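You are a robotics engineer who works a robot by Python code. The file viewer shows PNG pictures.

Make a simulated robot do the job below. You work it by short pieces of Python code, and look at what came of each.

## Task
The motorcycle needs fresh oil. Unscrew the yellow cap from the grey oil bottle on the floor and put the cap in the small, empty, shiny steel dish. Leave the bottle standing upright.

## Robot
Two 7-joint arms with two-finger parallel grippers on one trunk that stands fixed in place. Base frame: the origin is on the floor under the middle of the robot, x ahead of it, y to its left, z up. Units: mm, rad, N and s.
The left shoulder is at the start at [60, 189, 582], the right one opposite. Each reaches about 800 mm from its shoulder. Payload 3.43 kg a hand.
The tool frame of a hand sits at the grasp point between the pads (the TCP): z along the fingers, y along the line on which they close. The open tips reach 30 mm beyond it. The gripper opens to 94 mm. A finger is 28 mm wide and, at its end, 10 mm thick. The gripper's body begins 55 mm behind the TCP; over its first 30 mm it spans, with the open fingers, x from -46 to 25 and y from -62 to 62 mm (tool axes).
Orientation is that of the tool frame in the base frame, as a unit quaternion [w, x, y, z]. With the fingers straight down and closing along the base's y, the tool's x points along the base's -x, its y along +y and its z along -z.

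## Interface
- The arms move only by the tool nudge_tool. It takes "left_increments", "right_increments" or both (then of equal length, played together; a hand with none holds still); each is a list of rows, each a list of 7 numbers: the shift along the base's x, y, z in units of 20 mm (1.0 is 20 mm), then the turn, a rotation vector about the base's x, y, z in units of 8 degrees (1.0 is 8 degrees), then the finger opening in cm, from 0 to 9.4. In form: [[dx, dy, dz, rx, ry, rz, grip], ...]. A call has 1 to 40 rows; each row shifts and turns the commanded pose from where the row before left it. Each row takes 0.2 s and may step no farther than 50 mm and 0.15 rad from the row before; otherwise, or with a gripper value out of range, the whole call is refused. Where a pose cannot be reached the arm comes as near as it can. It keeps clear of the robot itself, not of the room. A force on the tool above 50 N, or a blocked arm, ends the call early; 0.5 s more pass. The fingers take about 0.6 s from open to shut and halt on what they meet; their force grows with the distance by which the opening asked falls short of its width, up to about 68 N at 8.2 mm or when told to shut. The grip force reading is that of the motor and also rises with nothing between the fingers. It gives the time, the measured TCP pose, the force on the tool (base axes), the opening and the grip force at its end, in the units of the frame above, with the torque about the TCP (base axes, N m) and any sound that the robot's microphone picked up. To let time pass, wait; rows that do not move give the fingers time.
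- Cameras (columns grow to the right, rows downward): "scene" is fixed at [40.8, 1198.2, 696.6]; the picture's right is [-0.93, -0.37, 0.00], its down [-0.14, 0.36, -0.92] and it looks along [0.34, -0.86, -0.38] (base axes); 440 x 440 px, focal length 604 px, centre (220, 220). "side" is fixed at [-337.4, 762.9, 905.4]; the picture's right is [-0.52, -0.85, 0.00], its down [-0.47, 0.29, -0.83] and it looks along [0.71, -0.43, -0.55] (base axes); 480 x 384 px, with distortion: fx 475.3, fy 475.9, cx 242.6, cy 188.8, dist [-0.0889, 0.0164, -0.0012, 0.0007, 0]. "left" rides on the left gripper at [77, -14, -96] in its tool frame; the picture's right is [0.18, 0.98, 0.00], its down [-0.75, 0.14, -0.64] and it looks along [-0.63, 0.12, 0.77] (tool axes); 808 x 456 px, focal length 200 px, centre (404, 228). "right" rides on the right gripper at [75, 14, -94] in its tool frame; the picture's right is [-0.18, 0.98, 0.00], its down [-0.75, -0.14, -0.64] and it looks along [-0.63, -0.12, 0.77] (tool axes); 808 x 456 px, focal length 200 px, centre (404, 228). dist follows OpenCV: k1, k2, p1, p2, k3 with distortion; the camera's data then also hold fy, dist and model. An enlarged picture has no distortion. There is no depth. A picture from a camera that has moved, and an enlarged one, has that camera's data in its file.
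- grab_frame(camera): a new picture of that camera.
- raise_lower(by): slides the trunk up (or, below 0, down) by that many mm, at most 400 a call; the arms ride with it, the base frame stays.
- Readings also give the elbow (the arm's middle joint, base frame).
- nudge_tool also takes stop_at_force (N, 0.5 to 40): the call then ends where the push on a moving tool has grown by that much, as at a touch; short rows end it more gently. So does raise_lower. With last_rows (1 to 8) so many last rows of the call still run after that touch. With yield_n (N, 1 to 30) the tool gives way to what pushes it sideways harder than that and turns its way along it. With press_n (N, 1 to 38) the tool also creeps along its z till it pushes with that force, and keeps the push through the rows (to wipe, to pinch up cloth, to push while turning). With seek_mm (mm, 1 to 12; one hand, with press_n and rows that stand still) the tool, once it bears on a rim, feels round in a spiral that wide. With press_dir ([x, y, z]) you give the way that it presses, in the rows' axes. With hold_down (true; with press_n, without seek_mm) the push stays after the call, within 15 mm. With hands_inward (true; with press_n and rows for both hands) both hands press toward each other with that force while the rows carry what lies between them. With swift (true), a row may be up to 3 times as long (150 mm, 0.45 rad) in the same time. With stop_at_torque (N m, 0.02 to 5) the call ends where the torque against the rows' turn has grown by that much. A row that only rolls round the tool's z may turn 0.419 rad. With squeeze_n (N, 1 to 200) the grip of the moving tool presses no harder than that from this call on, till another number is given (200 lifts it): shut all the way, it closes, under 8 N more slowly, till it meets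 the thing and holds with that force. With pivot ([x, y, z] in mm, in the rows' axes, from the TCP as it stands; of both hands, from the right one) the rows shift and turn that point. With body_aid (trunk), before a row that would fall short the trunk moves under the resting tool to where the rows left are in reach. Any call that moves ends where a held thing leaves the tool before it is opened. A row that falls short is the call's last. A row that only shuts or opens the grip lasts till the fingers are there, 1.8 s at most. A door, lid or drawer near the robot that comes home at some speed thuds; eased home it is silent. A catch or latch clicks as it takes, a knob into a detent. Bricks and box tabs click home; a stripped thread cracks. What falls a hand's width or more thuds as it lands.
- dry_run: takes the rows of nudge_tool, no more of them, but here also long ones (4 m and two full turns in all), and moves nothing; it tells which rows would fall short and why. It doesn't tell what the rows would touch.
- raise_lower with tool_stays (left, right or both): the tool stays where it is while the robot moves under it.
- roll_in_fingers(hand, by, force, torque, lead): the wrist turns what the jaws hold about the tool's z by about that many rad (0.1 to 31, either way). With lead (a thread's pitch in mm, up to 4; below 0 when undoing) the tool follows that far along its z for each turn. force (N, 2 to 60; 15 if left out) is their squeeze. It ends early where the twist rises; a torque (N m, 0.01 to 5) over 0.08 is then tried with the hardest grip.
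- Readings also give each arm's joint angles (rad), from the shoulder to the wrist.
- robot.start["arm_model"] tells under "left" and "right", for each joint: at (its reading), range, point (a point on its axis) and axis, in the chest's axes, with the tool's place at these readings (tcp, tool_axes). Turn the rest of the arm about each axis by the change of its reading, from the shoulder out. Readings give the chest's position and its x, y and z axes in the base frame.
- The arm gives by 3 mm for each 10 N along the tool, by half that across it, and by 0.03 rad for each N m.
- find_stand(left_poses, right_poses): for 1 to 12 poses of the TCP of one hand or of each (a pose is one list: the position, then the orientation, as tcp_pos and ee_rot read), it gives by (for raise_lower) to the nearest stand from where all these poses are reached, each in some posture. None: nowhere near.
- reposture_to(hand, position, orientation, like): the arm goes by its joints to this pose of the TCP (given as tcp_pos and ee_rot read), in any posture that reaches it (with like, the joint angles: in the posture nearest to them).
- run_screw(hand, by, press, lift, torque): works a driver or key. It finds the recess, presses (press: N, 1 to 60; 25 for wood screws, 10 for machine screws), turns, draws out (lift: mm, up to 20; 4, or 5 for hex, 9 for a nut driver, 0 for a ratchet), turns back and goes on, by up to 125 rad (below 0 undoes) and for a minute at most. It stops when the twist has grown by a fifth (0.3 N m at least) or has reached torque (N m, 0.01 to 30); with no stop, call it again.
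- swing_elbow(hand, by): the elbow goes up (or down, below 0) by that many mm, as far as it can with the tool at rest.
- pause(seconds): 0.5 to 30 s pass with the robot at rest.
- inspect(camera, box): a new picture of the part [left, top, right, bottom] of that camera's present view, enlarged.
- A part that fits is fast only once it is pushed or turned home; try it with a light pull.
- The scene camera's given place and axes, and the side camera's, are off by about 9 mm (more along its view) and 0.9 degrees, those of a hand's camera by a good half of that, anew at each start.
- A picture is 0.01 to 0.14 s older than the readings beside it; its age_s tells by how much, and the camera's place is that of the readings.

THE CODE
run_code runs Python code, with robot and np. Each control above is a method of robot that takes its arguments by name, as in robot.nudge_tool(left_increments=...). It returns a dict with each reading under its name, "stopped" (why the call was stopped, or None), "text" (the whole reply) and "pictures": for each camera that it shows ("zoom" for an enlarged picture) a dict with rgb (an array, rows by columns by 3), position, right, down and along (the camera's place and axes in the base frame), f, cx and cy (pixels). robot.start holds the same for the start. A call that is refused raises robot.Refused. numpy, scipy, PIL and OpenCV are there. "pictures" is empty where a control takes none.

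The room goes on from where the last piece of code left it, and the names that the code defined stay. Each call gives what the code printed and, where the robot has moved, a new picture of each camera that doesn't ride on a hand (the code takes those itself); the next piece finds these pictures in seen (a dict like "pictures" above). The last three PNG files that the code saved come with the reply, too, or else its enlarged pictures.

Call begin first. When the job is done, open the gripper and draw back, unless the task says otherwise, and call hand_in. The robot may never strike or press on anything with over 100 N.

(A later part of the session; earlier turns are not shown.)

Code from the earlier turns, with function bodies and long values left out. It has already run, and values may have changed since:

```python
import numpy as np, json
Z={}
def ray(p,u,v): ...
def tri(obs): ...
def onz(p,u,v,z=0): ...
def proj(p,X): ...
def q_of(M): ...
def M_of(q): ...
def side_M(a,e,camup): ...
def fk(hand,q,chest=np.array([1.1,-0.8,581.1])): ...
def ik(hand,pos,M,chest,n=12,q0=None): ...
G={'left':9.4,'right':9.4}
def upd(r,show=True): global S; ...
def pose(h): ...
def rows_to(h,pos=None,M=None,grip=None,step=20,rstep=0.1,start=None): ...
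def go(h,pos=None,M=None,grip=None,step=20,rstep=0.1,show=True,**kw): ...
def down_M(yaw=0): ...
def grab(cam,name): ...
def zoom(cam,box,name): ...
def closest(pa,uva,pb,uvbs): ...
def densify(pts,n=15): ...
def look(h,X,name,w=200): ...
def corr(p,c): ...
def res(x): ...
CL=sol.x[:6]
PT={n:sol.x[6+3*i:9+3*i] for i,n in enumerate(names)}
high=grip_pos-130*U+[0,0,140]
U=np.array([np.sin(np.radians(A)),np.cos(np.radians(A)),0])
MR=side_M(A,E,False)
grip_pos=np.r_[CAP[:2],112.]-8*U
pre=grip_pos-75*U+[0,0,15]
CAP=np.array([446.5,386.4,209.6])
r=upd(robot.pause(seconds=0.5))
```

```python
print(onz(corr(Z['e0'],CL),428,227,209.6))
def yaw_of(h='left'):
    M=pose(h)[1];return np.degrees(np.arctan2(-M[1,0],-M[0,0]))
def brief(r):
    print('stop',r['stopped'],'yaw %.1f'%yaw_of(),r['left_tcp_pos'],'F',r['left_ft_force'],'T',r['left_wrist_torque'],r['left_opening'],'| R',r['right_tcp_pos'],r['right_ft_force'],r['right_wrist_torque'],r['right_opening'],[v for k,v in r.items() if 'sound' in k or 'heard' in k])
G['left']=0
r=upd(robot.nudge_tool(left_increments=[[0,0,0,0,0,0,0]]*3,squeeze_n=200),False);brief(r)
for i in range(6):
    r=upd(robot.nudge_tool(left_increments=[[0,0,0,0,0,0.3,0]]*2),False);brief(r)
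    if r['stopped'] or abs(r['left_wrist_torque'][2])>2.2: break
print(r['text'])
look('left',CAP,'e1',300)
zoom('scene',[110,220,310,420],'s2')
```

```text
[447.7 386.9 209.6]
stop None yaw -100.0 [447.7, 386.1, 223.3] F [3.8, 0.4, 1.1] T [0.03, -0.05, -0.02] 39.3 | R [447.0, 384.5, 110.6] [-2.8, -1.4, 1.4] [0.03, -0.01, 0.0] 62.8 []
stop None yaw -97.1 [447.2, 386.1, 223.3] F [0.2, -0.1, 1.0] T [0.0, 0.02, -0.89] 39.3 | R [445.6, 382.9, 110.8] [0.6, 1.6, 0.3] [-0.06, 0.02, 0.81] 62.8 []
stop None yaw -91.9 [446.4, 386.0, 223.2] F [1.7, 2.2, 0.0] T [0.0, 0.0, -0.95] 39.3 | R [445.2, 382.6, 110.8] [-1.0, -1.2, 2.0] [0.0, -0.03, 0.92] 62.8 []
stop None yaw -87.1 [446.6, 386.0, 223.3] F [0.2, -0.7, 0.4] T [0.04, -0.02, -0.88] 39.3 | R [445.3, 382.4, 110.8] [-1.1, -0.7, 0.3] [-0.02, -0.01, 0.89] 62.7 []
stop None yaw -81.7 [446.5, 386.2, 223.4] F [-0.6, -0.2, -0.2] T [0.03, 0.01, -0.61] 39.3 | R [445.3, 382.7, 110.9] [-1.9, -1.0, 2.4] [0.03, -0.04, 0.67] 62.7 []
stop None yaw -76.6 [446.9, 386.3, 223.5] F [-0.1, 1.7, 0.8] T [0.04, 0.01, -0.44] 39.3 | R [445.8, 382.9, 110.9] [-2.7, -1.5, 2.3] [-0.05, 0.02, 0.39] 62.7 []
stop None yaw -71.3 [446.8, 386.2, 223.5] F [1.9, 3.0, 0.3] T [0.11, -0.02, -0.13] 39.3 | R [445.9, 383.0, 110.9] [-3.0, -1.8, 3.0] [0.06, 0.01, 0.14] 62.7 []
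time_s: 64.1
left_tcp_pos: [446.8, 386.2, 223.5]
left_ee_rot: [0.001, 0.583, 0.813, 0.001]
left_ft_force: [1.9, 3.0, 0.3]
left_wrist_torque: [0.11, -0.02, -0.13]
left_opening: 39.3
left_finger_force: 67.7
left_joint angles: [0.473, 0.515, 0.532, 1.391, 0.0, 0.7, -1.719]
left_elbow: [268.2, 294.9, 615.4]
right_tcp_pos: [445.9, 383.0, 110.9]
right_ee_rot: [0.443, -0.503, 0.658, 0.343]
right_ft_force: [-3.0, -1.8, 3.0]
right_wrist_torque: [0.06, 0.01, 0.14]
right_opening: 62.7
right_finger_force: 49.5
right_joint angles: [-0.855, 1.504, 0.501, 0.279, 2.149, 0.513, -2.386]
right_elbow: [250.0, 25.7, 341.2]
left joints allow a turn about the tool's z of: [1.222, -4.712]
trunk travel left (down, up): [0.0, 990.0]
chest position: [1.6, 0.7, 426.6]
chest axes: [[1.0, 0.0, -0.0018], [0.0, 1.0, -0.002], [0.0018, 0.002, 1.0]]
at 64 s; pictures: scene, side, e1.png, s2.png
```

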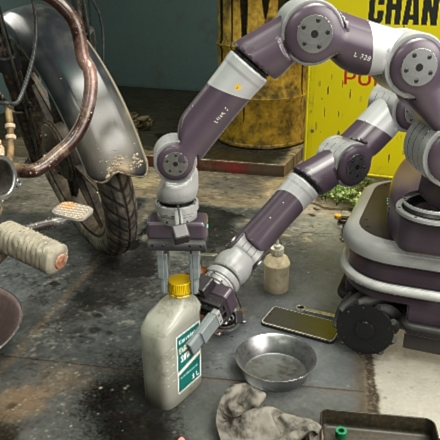

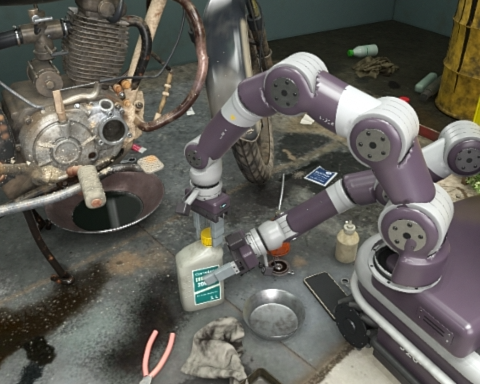

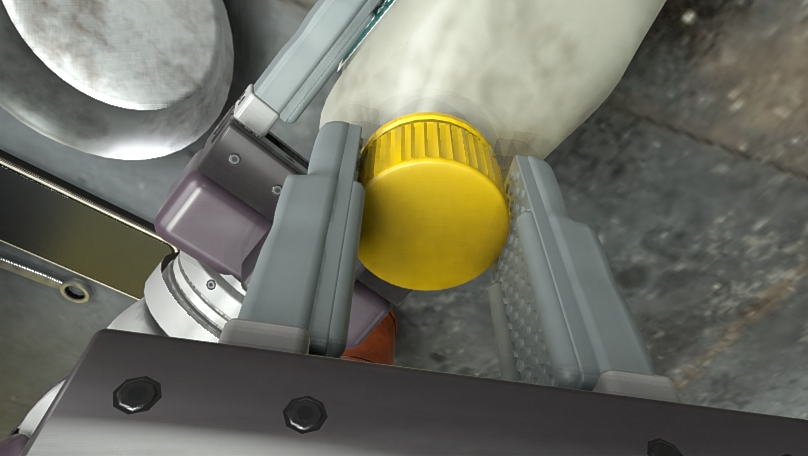

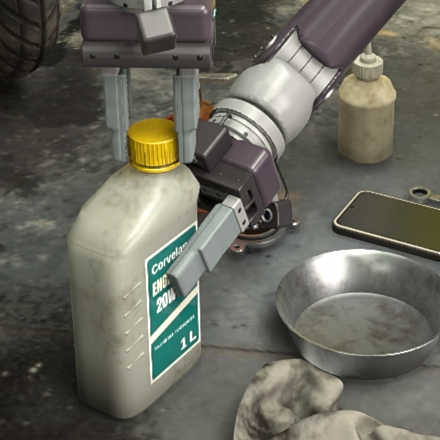

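```python
def turn(deg,pitch=3.0,per=8.0):
    n=int(np.ceil(abs(deg)/per))
    dz=pitch*deg/360
    r=upd(robot.nudge_tool(left_increments=[[0,0,dz/n/20,0,0,deg/n/8,G['left']]]*n),False);brief(r);return r
for i in range(6):
    r=turn(32)
    if r['stopped'] or abs(r['left_wrist_torque'][2])>0.8 or np.linalg.norm(r['left_ft_force'])>12: break
look('left',CAP,'e1',300)
zoom('scene',[125,230,245,350],'s2')
zoom('side',[160,190,260,270],'d2')
```

```text
stop None yaw -39.2 [447.6, 386.8, 224.5] F [-0.5, 2.5, 0.7] T [0.05, 0.01, -0.03] 39.3 | R [447.7, 383.9, 111.2] [-1.3, -1.2, 2.0] [0.01, 0.1, 0.05] 62.7 []
stop None yaw -7.1 [447.0, 385.8, 224.9] F [-3.3, -1.7, 1.0] T [0.01, 0.05, -0.05] 39.3 | R [447.9, 384.3, 111.5] [0.9, 0.4, 1.9] [-0.07, 0.19, 0.13] 62.7 []
stop None yaw 25.0 [447.6, 386.0, 225.9] F [-0.8, -2.2, -0.4] T [0.02, -0.03, -0.05] 39.3 | R [447.6, 384.4, 111.4] [-0.9, 0.4, 2.1] [-0.04, 0.09, 0.06] 62.7 []
stop None yaw 56.9 [448.0, 385.8, 226.4] F [-0.1, -4.8, -0.1] T [-0.01, -0.02, -0.06] 39.3 | R [447.2, 385.6, 112.8] [-0.4, 1.8, 2.3] [-0.07, 0.07, 0.09] 62.7 []
stop None yaw 88.9 [447.2, 386.0, 226.6] F [3.3, -3.4, -2.8] T [-0.05, -0.11, -0.05] 39.3 | R [446.9, 385.8, 112.9] [-2.9, 0.7, 3.6] [-0.06, -0.11, 0.05] 62.7 []
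stop None yaw 120.7 [447.6, 387.6, 227.4] F [1.9, -4.0, -1.1] T [-0.02, -0.05, -0.04] 39.3 | R [446.7, 385.9, 112.9] [-3.0, 1.9, 2.8] [-0.04, -0.17, 0.04] 62.7 []
at 71 s; pictures: scene, side, e1.png, s2.png, d2.png
```

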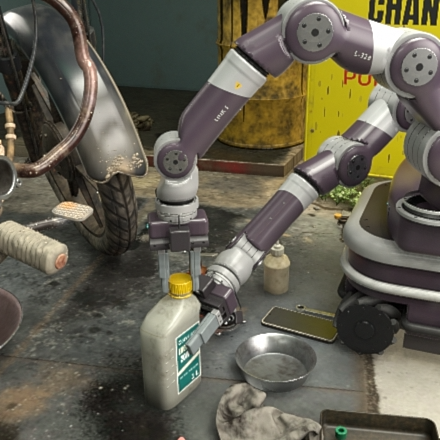

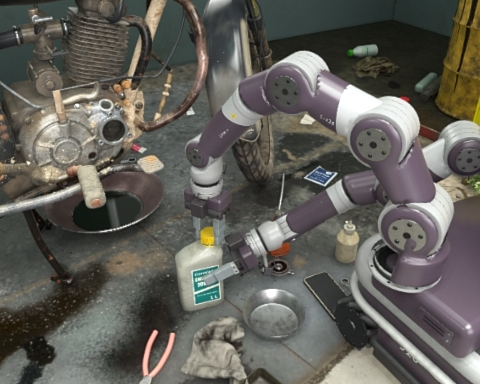

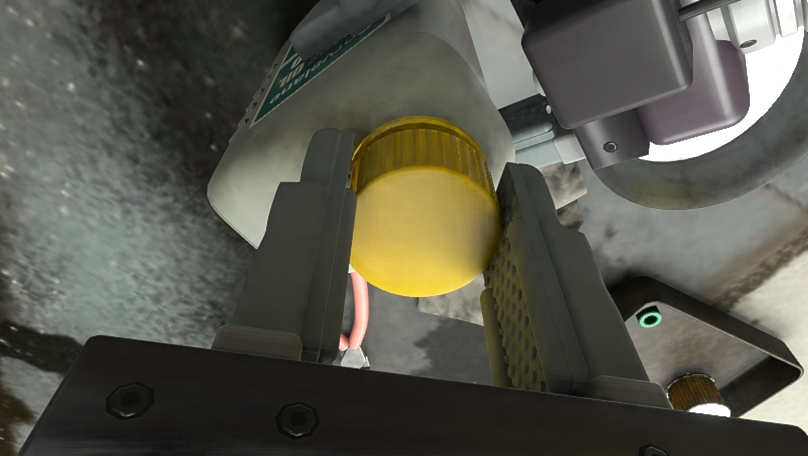

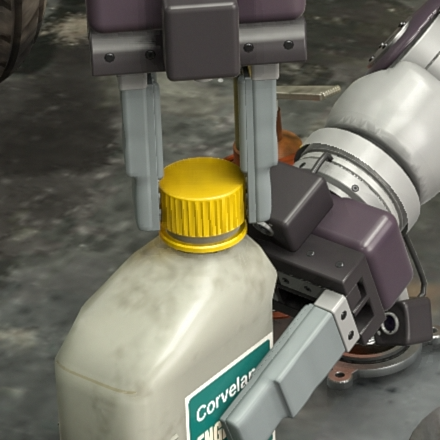

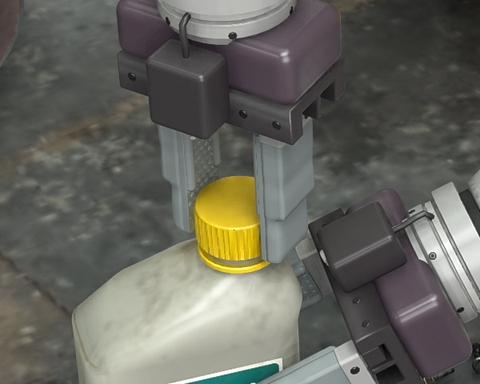

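```python
r=upd(robot.pause(seconds=0.5),False);brief(r)
z0=r['left_tcp_pos'][2]
r=upd(robot.nudge_tool(left_increments=[[0,0,0.025,0,0,0,0]]*6,stop_at_force=4),False);brief(r)
r=upd(robot.pause(seconds=0.5),False);brief(r)
zoom('scene',[125,230,245,350],'s2')
```

```text
stop None yaw 120.7 [447.5, 387.6, 227.4] F [2.0, -3.3, -0.7] T [-0.09, -0.01, -0.03] 39.3 | R [446.7, 385.9, 112.9] [-2.9, 1.4, 3.3] [-0.1, -0.13, 0.08] 62.7 []
stop stopped in row 5 (left hand): the force on the tool changed by as much as was asked; the commanded pose now lies on the row's line, as far along as the tool got yaw 120.9 [447.2, 388.0, 227.5] F [1.5, -2.0, -0.5] T [-0.04, -0.01, -0.02] 39.3 | R [447.0, 385.9, 111.5] [-2.3, -0.5, 3.0] [0.07, -0.1, 0.03] 62.7 []
stop None yaw 121.1 [447.1, 388.0, 227.5] F [2.0, -2.2, -1.2] T [-0.21, -0.11, -0.04] 39.3 | R [446.9, 386.0, 111.6] [-1.7, 0.5, 2.8] [0.11, -0.06, 0.01] 62.7 []
at 74 s; pictures: scene, side, s2.png
```

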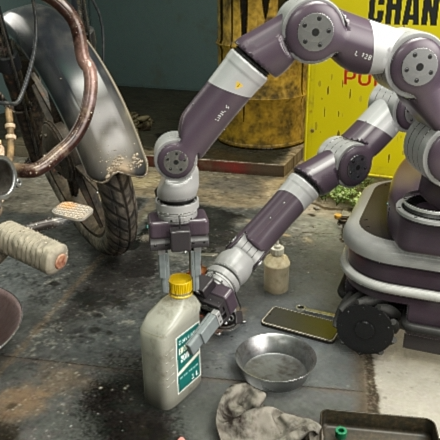

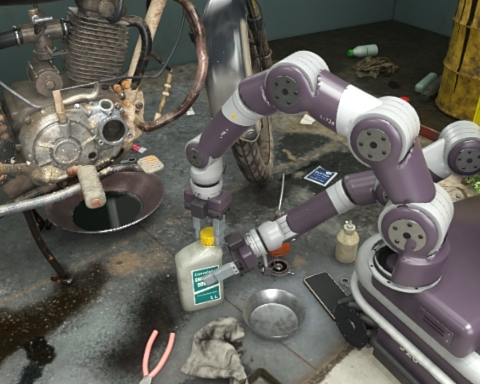

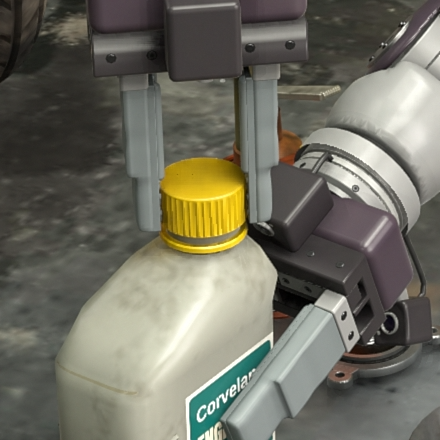

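```python
G['left']=5.6
r=upd(robot.nudge_tool(left_increments=[[0,0,0,0,0,0,5.6]]*2),False);brief(r)
r=upd(robot.nudge_tool(left_increments=[[0,0,0,0,0,-221/14/8,5.6]]*14),False);brief(r)
r=go('left',[447.0,386.5,226],down_M(-100),step=2,show=False);brief(r)
G['left']=0
r=upd(robot.nudge_tool(left_increments=[[0,0,0,0,0,0,0]]*3,squeeze_n=35),False);brief(r)
look('left',CAP,'e1',300)
for i in range(5):
    r=turn(44,pitch=3.0)
    if r['stopped'] or abs(r['left_wrist_torque'][2])>0.8 or np.linalg.norm(r['left_ft_force'])>12: break
zoom('scene',[125,230,245,350],'s2')
zoom('side',[160,190,260,270],'d2')
```

```text
stop None yaw 120.9 [447.2, 387.0, 227.0] F [-0.2, -0.3, 0.1] T [0.02, 0.02, -0.01] 56.2 | R [446.5, 384.9, 111.3] [-0.4, -2.2, 0.7] [0.07, 0.15, 0.0] 62.7 []
stop None yaw -100.6 [447.0, 386.6, 226.5] F [0.4, -0.1, -0.1] T [0.01, 0.01, -0.01] 56.2 | R [446.4, 385.3, 111.3] [0.8, -1.6, 0.6] [0.03, 0.11, 0.02] 62.7 []
stop None yaw -99.8 [446.9, 385.9, 226.2] F [-1.3, 0.5, 0.4] T [0.01, 0.0, 0.05] 56.2 | R [446.4, 385.3, 111.3] [0.0, -2.0, 0.3] [-0.01, 0.09, 0.0] 62.7 []
stop None yaw -99.8 [447.1, 386.3, 225.8] F [3.1, 0.0, 0.9] T [-0.01, -0.02, 0.0] 40.1 | R [445.8, 385.5, 112.0] [-2.5, -1.2, -0.2] [-0.07, -0.02, 0.01] 62.7 []
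stop None yaw -55.8 [446.6, 386.7, 225.3] F [1.6, -1.1, 1.5] T [-0.11, -0.05, -0.04] 40.1 | R [446.1, 385.5, 112.0] [-0.5, -0.3, 0.4] [-0.04, 0.04, 0.04] 62.7 []
stop None yaw -11.6 [446.6, 386.6, 225.8] F [2.8, 1.8, 0.5] T [-0.31, -0.05, -0.04] 40.1 | R [445.9, 385.2, 112.0] [-1.1, -2.3, -0.6] [0.09, -0.02, 0.06] 62.7 []
stop None yaw 32.3 [447.1, 388.0, 226.0] F [3.1, 1.0, 0.0] T [-0.28, -0.24, 0.0] 40.1 | R [446.0, 385.3, 112.0] [-1.6, -2.7, 0.1] [0.01, 0.07, 0.07] 62.7 []
stop None yaw 76.2 [446.4, 387.9, 228.4] F [1.5, 3.6, -1.2] T [0.05, -0.04, 0.04] 40.1 | R [445.8, 385.2, 111.9] [-1.6, -1.5, 0.9] [0.02, 0.08, -0.01] 62.7 []
stop None yaw 120.3 [447.2, 385.8, 228.0] F [0.8, 1.6, 0.0] T [0.06, -0.05, 0.03] 40.1 | R [445.9, 385.3, 111.9] [0.2, -1.6, 0.0] [0.03, 0.12, -0.01] 62.7 []
at 87 s; pictures: scene, side, e1.png, s2.png, d2.png
```

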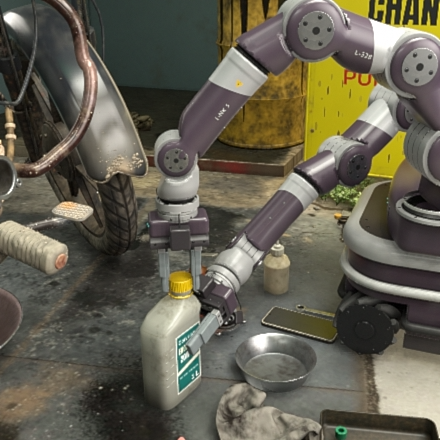

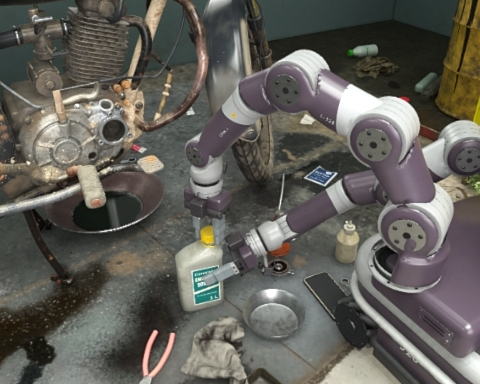

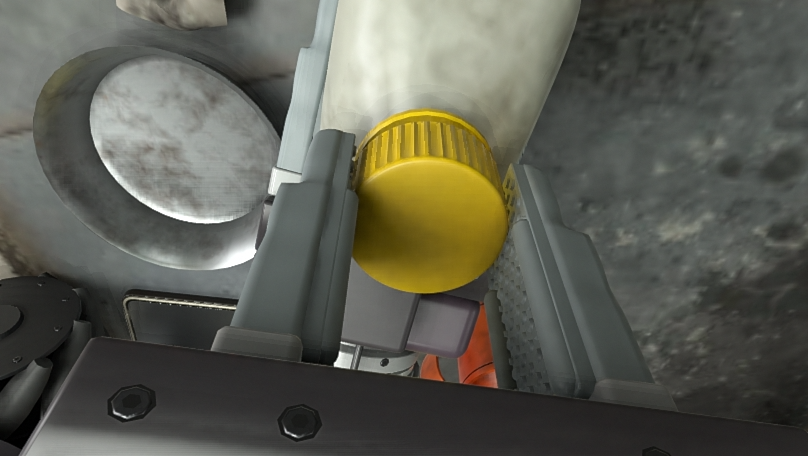

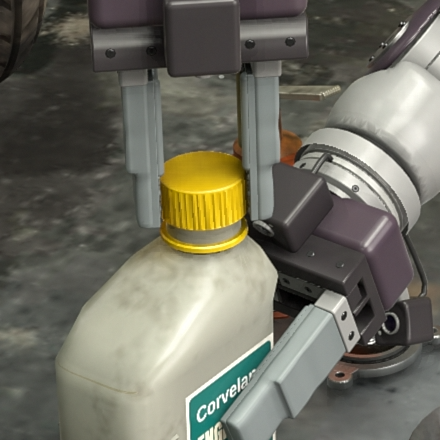

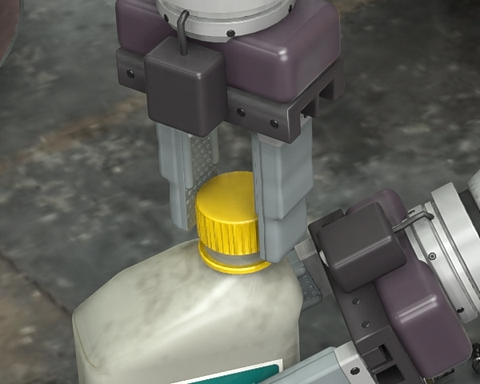

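```python
r=upd(robot.nudge_tool(left_increments=[[0,0,0.03,0,0,0,0]]*10,stop_at_force=5),False);brief(r)
r=upd(robot.pause(seconds=0.5),False);brief(r)
zoom('scene',[125,230,245,350],'s2')
```

```text
stop None yaw 120.0 [447.4, 386.3, 233.7] F [0.5, 2.3, 0.2] T [0.02, 0.03, -0.02] 40.1 | R [446.1, 385.3, 111.9] [0.4, -2.3, -0.3] [0.06, 0.13, -0.03] 62.7 []
stop None yaw 120.0 [447.4, 386.3, 233.6] F [-1.0, 1.6, -0.1] T [0.03, 0.01, 0.01] 40.1 | R [446.1, 385.3, 111.9] [0.2, -0.8, -0.4] [0.04, 0.15, 0.01] 62.7 []
at 90 s; pictures: scene, side, s2.png
```

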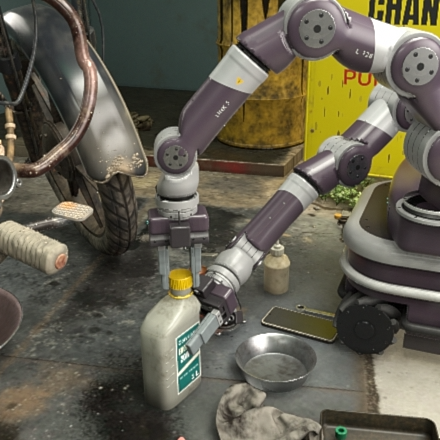

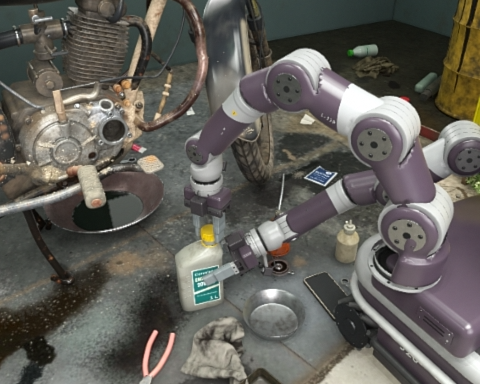

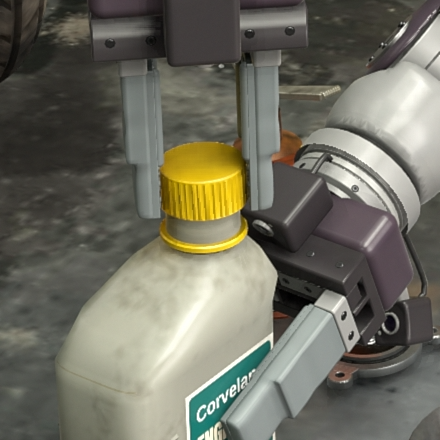

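```python
r=go('left',[447.3,386.3,252],step=3,stop_at_force=6,show=False);brief(r)
r=go('left',[447.3,386.3,300],step=12,show=False);brief(r)
r=go('left',[440,410,320],down_M(10),step=12,rstep=0.12,show=False);brief(r)
r=upd(robot.nudge_tool(right_increments=[[0,0,0,0,0,0,0]]*3,squeeze_n=12),False);brief(r)
G['right']=9.4
r=upd(robot.nudge_tool(right_increments=[[0,0,0,0,0,0,g] for g in (6.7,6.7,7.2,8.0,9.4,9.4)]),False);brief(r)
look('left',[447,390,190],'e2',300)
zoom('scene',[110,220,310,420],'s2')
```

```text
stop None yaw 120.0 [446.9, 387.5, 252.7] F [0.4, 0.4, 0.6] T [-0.01, -0.01, 0.02] 40.1 | R [446.0, 385.4, 111.9] [-0.3, -1.9, 0.1] [0.0, 0.12, -0.02] 62.7 []
stop None yaw 120.0 [446.8, 385.9, 300.6] F [0.0, -0.2, 0.2] T [0.0, -0.02, -0.01] 40.1 | R [446.1, 385.5, 111.9] [0.2, -0.3, 1.1] [0.04, 0.09, 0.02] 62.7 []
stop None yaw 10.3 [441.5, 410.1, 319.5] F [0.1, -1.0, -0.2] T [-0.02, 0.05, 0.02] 40.1 | R [446.1, 385.5, 111.9] [0.8, -0.3, 0.6] [0.04, 0.05, 0.02] 62.7 []
stop None yaw 10.3 [441.5, 410.1, 319.4] F [0.4, 0.3, -0.8] T [0.0, 0.03, -0.04] 40.1 | R [446.0, 385.5, 111.9] [-0.1, -0.2, -0.1] [0.03, 0.19, 0.01] 63.6 []
stop None yaw 10.3 [441.5, 410.0, 319.4] F [0.3, -0.6, -1.0] T [-0.01, 0.01, -0.01] 40.1 | R [446.0, 385.5, 112.1] [0.0, -0.4, 1.0] [0.03, -0.01, 0.01] 94.1 []
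at 99 s; pictures: scene, side, e2.png, s2.png
```

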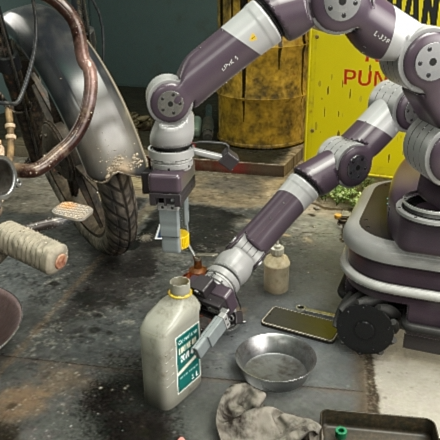

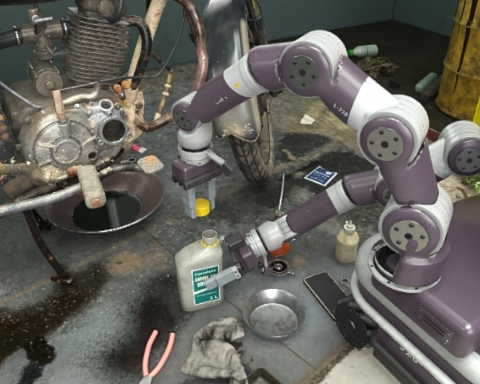

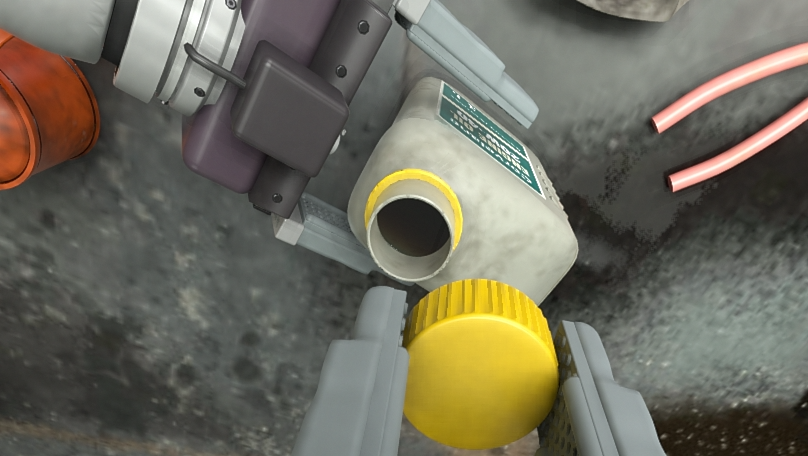

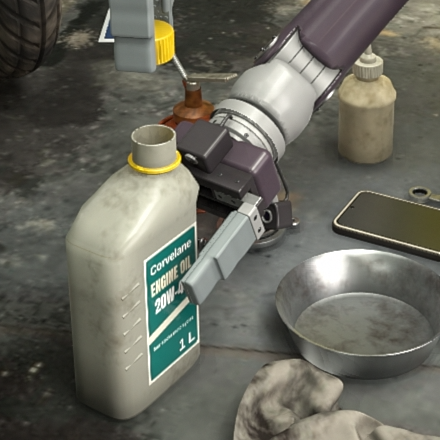

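```python
park=np.array([440,0,320.])
rows=rows_to('right',pre,MR,step=20)+rows_to('right',high,MR,step=30,start=(pre,MR))+rows_to('right',park,down_M(0),step=30,rstep=0.12,start=(high,MR))
print(len(rows),robot.dry_run(right_increments=rows)['text'])
r=go('right',pre,MR,step=8,stop_at_force=5)
if not r['stopped']:
    r=go('right',high,MR,step=15)
```

```text
25 every row is in reach
stopped: None
left [441.5, 410.0, 319.4] [-0.003, -0.09, 0.996, -0.003] F [-0.8, 0.7, -0.3] T [-0.03, 0.01, -0.05] open 40.1 33.1 q [0.525, 0.408, 0.401, 1.393, 0.0, 0.942, -0.342]
right [426.2, 305.6, 127.5] [0.444, -0.504, 0.658, 0.339] F [-0.2, 0.1, 0.7] T [0.0, -0.01, 0.01] open 94.1 0.1 q [-0.778, 1.011, 1.131, 0.339, 2.281, 0.663, -2.618]
stopped: None
left [441.6, 410.3, 319.2] [0.0, -0.091, 0.996, -0.002] F [-0.2, 0.3, -0.5] T [-0.01, 0.03, 0.01] open 40.1 33.4 q [0.525, 0.398, 0.426, 1.384, 0.002, 0.934, -0.346]
right [406.9, 252.6, 249.9] [0.444, -0.504, 0.658, 0.339] F [-0.1, 0.1, 0.1] T [0.0, -0.01, 0.0] open 94.1 0.1 q [-0.712, 0.297, 1.464, 0.702, 2.182, 0.684, -2.555]
at 106 s; pictures: scene, side
```

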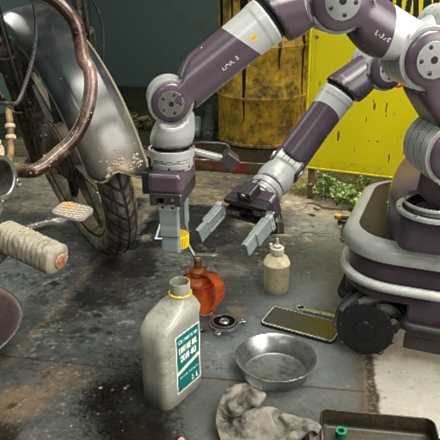

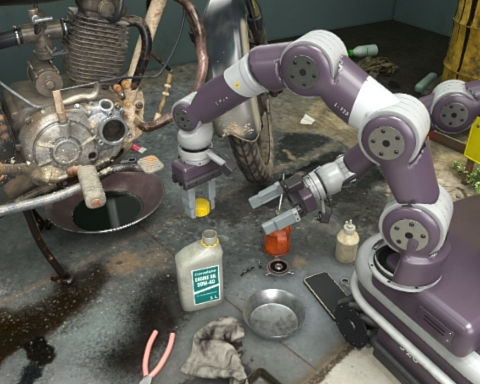

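```python
r=go('right',park,down_M(0),step=22,rstep=0.09)
print('wheel',tri([(seen['scene'],365,324),(seen['side'],351,327)]))
r=go('left',[330,380,300],down_M(-35),step=20,rstep=0.12)
r=go('left',[297,305,200],down_M(-35),step=15,rstep=0.12)
print(robot.dry_run(left_increments=rows_to('left',[295,303,38],down_M(-35),step=10))['text'])
look('left',[293,302,20],'f0',400)
grab('left','f0full')
```

```text
stopped: None
left [441.6, 410.3, 319.3] [0.0, -0.091, 0.996, -0.002] F [0.0, 0.4, -0.7] T [0.02, 0.0, 0.01] open 40.1 33.2 q [0.527, 0.398, 0.426, 1.384, 0.003, 0.934, -0.346]
right [440.9, 1.2, 320.9] [0.0, 0.0, 1.0, -0.003] F [-0.3, -0.4, -0.4] T [0.04, 0.04, -0.03] open 94.1 0.0 q [-0.464, 0.681, -0.239, 1.857, -0.009, 0.841, 0.469]
wheel (array([147.2, 187. ,  72.2]), [3.6, 3.6])
stopped: None
left [328.0, 379.6, 298.1] [0.0, 0.3, 0.954, -0.003] F [-0.6, 0.5, -0.4] T [0.01, -0.03, 0.05] open 40.1 33.7 q [0.62, 0.056, 0.597, 1.81, 0.003, 0.682, -1.234]
right [440.9, 1.2, 321.0] [0.002, 0.001, 1.0, -0.003] F [0.6, 0.4, -0.7] T [-0.01, 0.0, 0.02] open 94.1 0.1 q [-0.463, 0.682, -0.239, 1.857, -0.009, 0.841, 0.469]
stopped: None
left [299.4, 306.0, 201.0] [-0.001, 0.304, 0.953, 0.002] F [-0.9, 0.0, -0.6] T [0.03, -0.02, 0.0] open 40.1 33.2 q [0.45, 0.077, 0.827, 1.963, -0.019, 0.271, -1.051]
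right [440.9, 1.2, 321.0] [0.002, 0.001, 1.0, -0.003] F [-0.1, 0.0, 0.4] T [0.01, -0.02, -0.03] open 94.1 0.1 q [-0.464, 0.681, -0.239, 1.857, -0.009, 0.841, 0.469]
every row is in reach
at 115 s; pictures: scene, side, f0.png, f0full.png
```

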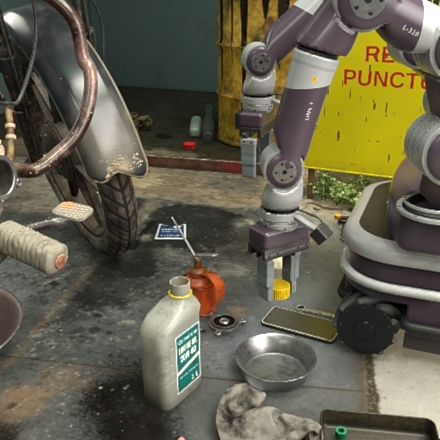

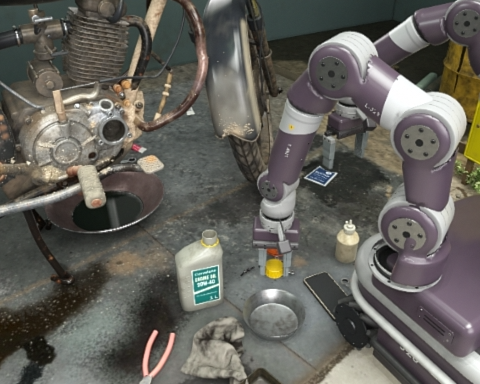

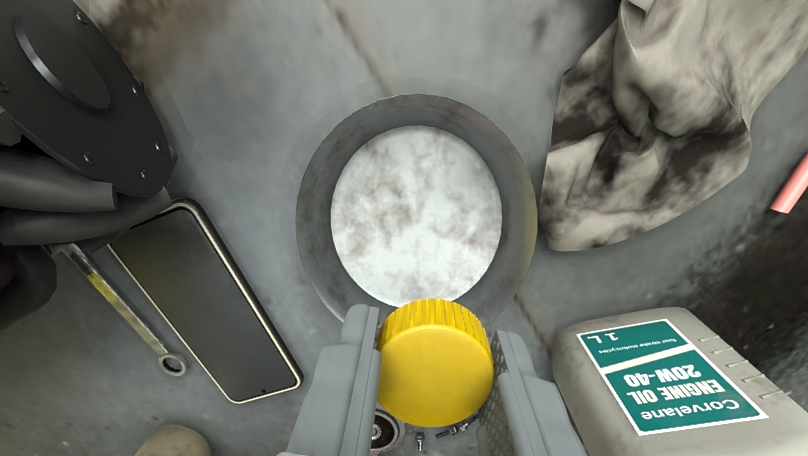

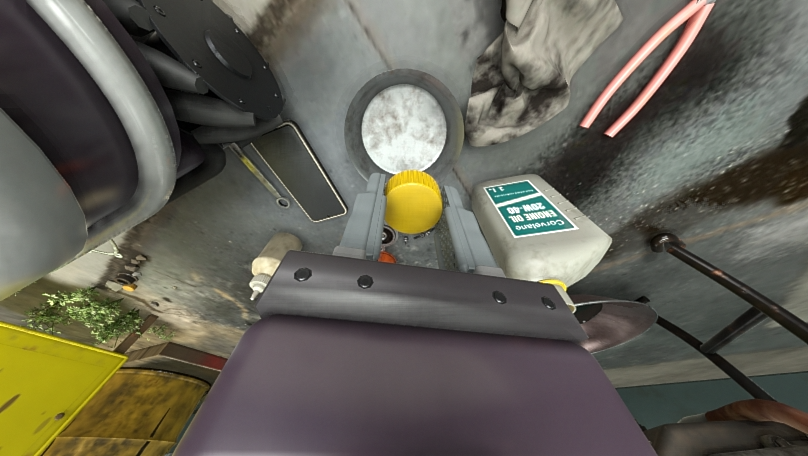

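```python
c=corr(Z['f0'],CL)
def circ(P):
    P=np.array(P)[:,:2];s=np.linalg.lstsq(np.c_[2*P,np.ones(len(P))],(P**2).sum(1),rcond=None)[0]
    return s[:2].round(1),round(float(np.sqrt(s[2]+s[0]**2+s[1]**2)),1)
fl=[(331,215),(502,215),(417,125),(357,152),(478,153),(356,279),(478,280)]
for z in (0,3,10): print(z,circ([onz(c,*uv,z) for uv in fl]), circ([onz(corr(Z['l1z'],CL),*uv,z) for uv in ((260,125),(399,165),(309,65),(345,218))]))
cen=circ([onz(c,*uv,3) for uv in fl])[0]
r=go('left',[cen[0],cen[1],75],down_M(-35),step=12)
r=go('left',[cen[0],cen[1],50],down_M(-35),step=5,stop_at_force=3)
look('left',[cen[0],cen[1],10],'f1',500)
zoom('scene',[200,250,360,410],'s2')
```

```text
0 (array([300. , 301.8]), 58.4) (array([300.3, 300.4]), 59.0)
3 (array([299.3, 302.1]), 57.9) (array([299.6, 301.2]), 58.6)
10 (array([297.6, 302.8]), 56.5) (array([297.8, 303.1]), 57.5)
stopped: None
left [298.0, 299.6, 74.0] [0.0, 0.3, 0.954, 0.002] F [-0.9, -0.7, 0.2] T [0.03, 0.03, -0.05] open 40.1 33.5 q [0.435, 0.382, 1.134, 1.599, -0.14, 0.021, -0.904]
right [440.9, 1.2, 321.0] [0.002, 0.001, 1.0, -0.003] F [-0.2, -0.6, -0.4] T [0.01, 0.01, 0.01] open 94.1 0.1 q [-0.464, 0.681, -0.239, 1.857, -0.009, 0.841, 0.469]
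stopped: None
left [298.9, 301.5, 51.7] [0.0, 0.3, 0.954, 0.002] F [0.2, -0.4, -0.3] T [0.0, -0.01, 0.05] open 40.1 33.1 q [0.44, 0.44, 1.203, 1.477, -0.168, 0.019, -0.881]
right [440.9, 1.2, 321.0] [0.002, 0.001, 1.0, -0.003] F [-0.7, -0.2, -0.2] T [-0.01, 0.0, 0.02] open 94.1 0.0 q [-0.464, 0.681, -0.239, 1.857, -0.009, 0.841, 0.469]
at 119 s; pictures: scene, side, f1.png, s2.png
```

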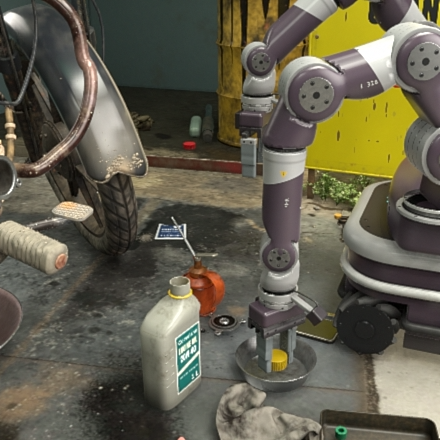

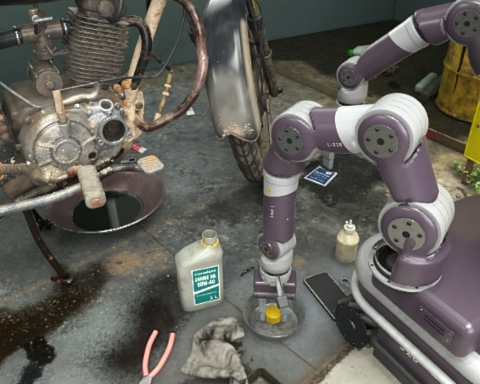

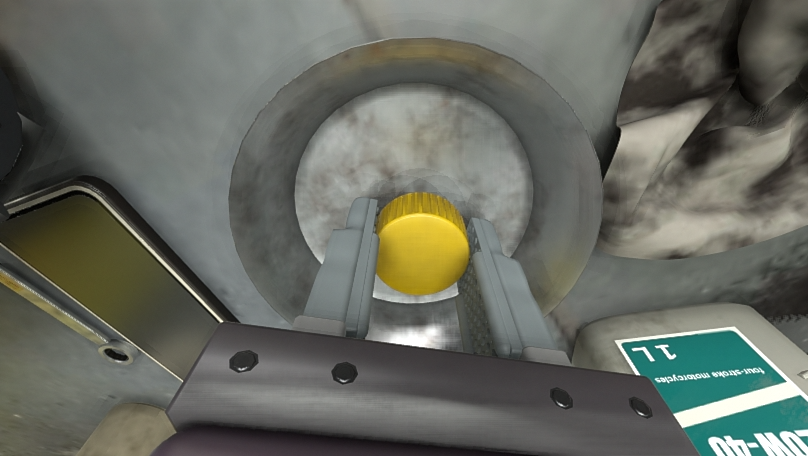

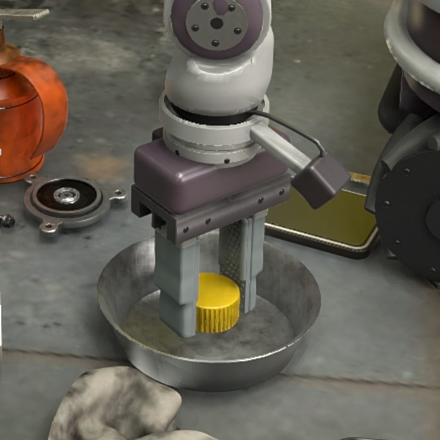

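```python
r=go('left',[cen[0],cen[1],42],down_M(-35),step=2,stop_at_force=3,show=False);brief(r)
if not r['stopped']:
    r=upd(robot.nudge_tool(left_increments=[[0,0,-0.04,0,0,0,0]]*16,stop_at_force=3),False);brief(r)
r=upd(robot.pause(seconds=0.5),False);brief(r)
zoom('scene',[225,305,325,405],'s2')
```

```text
stop None yaw -34.9 [301.2, 301.7, 42.6] F [-1.2, -0.2, 0.2] T [0.04, -0.03, 0.0] 40.1 | R [440.9, 1.2, 321.0] [-0.6, 0.1, 1.6] [0.04, 0.0, 0.0] 94.1 []
stop stopped in row 12 (left hand): the force on the tool changed by as much as was asked; the commanded pose now lies on the row's line, as far along as the tool got yaw -34.9 [301.1, 302.7, 33.8] F [0.0, -0.1, 0.9] T [0.0, -0.03, -0.02] 40.1 | R [440.9, 1.2, 321.0] [-0.3, 0.4, -0.1] [0.03, 0.0, -0.01] 94.1 []
stop None yaw -34.9 [301.1, 302.7, 33.8] F [0.4, 0.2, 0.7] T [0.02, -0.02, -0.03] 40.1 | R [441.0, 1.2, 321.0] [0.1, 0.4, -0.1] [-0.04, -0.01, -0.03] 94.1 []
at 124 s; pictures: scene, side, s2.png
```

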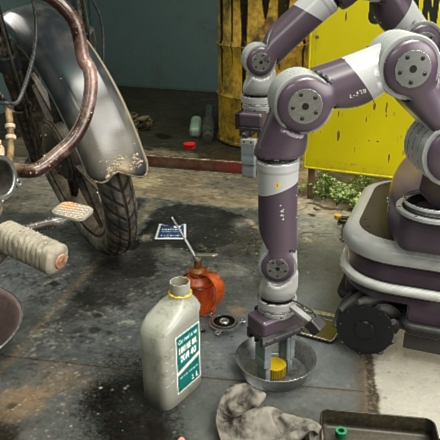

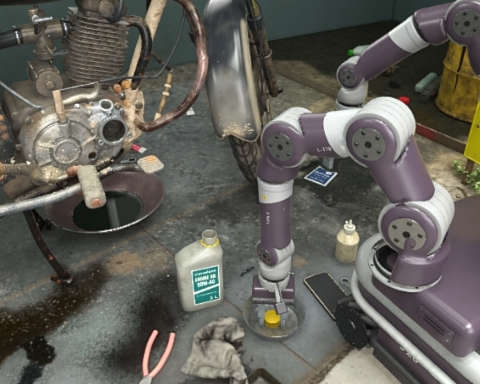

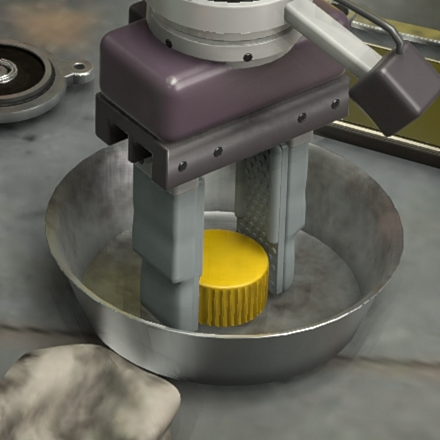

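```python
G['left']=6.0
r=upd(robot.nudge_tool(left_increments=[[0,0,0,0,0,0,g] for g in (4.5,5.2,6.0,6.0)]),False);brief(r)
r=go('left',[301,302.7,90],step=7,show=False);brief(r)
r=go('left',[301,305,260],step=20,show=False);brief(r)
r=go('left',[300,380,330],down_M(0),grip=9.4,step=20,show=False);brief(r)
r=upd(robot.raise_lower(by=110),False);brief(r)
r=upd(robot.pause(seconds=2),False);print(r['text'])
look('left',[380,350,60],'g0',300)
zoom('scene',[110,230,340,430],'s2')
zoom('side',[150,200,330,350],'d2')
```

```text
stop None yaw -34.9 [301.2, 302.7, 33.9] F [-0.9, -0.1, 2.4] T [0.1, -0.04, 0.05] 60.3 | R [440.9, 1.2, 321.2] [0.8, 0.0, 0.2] [-0.01, 0.0, -0.03] 94.1 []
stop None yaw -34.9 [300.9, 303.5, 88.6] F [-0.5, -0.3, 0.0] T [-0.04, 0.01, 0.02] 60.3 | R [440.9, 1.2, 321.0] [0.5, 0.6, -0.4] [0.02, -0.02, 0.0] 94.1 []
stop None yaw -34.9 [299.7, 305.8, 260.6] F [-0.3, 0.7, -0.1] T [-0.01, 0.02, -0.02] 60.3 | R [441.0, 1.2, 320.9] [-0.5, -0.5, 0.1] [0.02, 0.0, -0.03] 94.1 []
stop None yaw -0.3 [301.7, 379.8, 330.5] F [-0.7, 0.9, -0.9] T [0.0, 0.01, 0.01] 94.0 | R [440.9, 1.2, 321.0] [-0.1, -0.2, 0.0] [0.01, 0.02, 0.0] 94.1 []
stop None yaw -0.3 [300.8, 380.6, 439.7] F [-0.5, -0.7, -0.3] T [-0.01, 0.04, 0.01] 94.0 | R [440.1, 0.0, 430.3] [-0.4, 0.2, 0.0] [0.0, -0.02, 0.01] 94.1 []
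time_s: 135.3
left_tcp_pos: [300.3, 380.7, 439.7]
left_ee_rot: [0.001, 0.003, 1.0, -0.002]
left_ft_force: [-0.5, -0.4, -0.3]
left_mean force: [0.01, -0.1, 0.09]
left_wrist_torque: [0.02, -0.02, -0.03]
left_opening: 94.0
left_finger_force: 0.1
left_joint angles: [0.674, 0.382, -0.248, 2.354, 0.007, 0.653, -0.686]
left_elbow: [150.6, 260.7, 840.8]
right_tcp_pos: [440.2, 0.0, 430.8]
right_ee_rot: [0.002, 0.001, 1.0, -0.003]
right_ft_force: [0.6, -1.1, 0.5]
right_mean force: [-0.19, 0.05, -0.03]
right_wrist_torque: [0.01, -0.01, -0.01]
right_opening: 94.1
right_finger_force: 0.0
right_joint angles: [-0.464, 0.693, -0.262, 1.869, -0.009, 0.84, 0.471]
right_elbow: [236.7, -100.8, 793.0]
trunk travel left (down, up): [-111.0, 879.0]
chest position: [0.0, 1.1, 538.9]
chest axes: [[1.0, 0.0, -0.0013], [0.0, 1.0, -0.0011], [0.0013, 0.0011, 1.0]]
at 135 s; pictures: scene, side, g0.png, s2.png, d2.png
```

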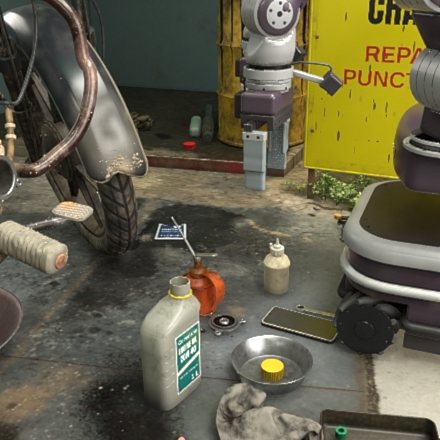

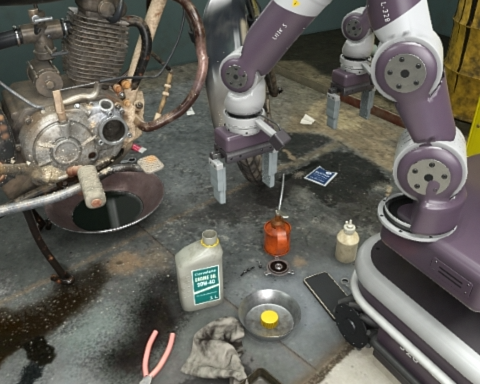

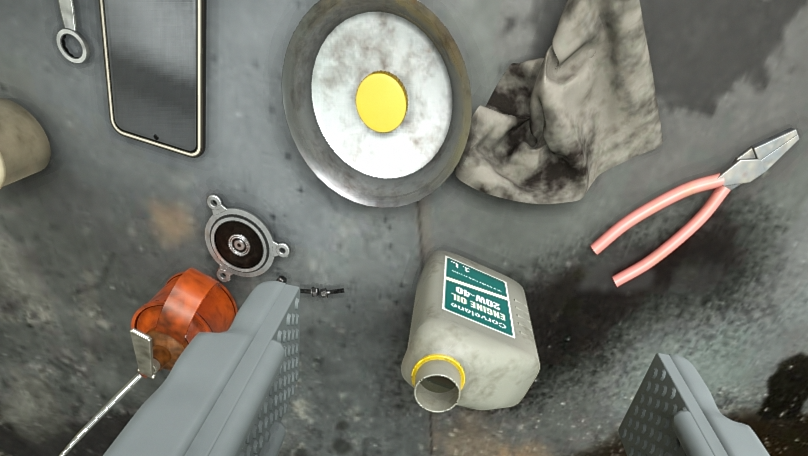

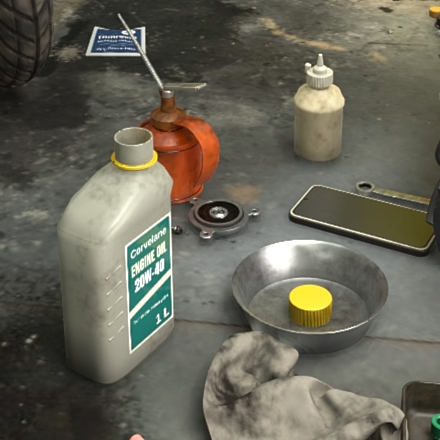

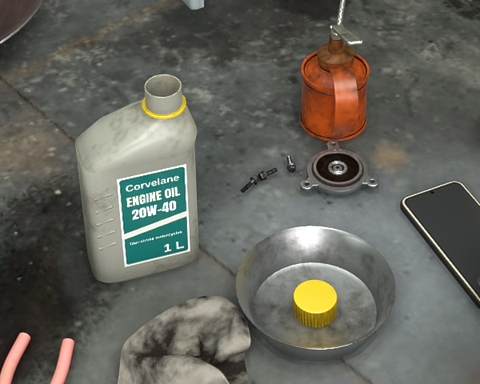

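```python
c=corr(Z['g0'],CL)
print('dish now',circ([onz(c,*uv,3) for uv in ((312,85),(452,105),(375,12),(388,178))]),'was',cen)
a,b=onz(c,442,311,134.6),onz(c,514,339,134.6)
print('label',a,b,'angle',np.degrees(np.arctan2(b[0]-a[0],b[1]-a[1])),'was -4.2; neck',onz(c,437,393,207))
print('pliers',onz(c,596,248,4),PT['plA'].round(1),'cover',onz(c,239,244,12),PT['cover'].round(1))
```

```text
dish now (array([302.8, 310.7]), 58.5) was [299.3 302.1]
label [416.3 384.4 134.6] [429.6 447.4 134.6] angle 11.920738539922318 was -4.2; neck [446.2 387.8 207. ]
pliers [384.8 528.8   4. ] [387.  529.    4.4] cover [443.3 186.7  12. ] [446.8 186.9  12. ]
at 135 s; pictures: none, as the robot has not moved
```

Request:
hand_in()

```text
Handed in.
```

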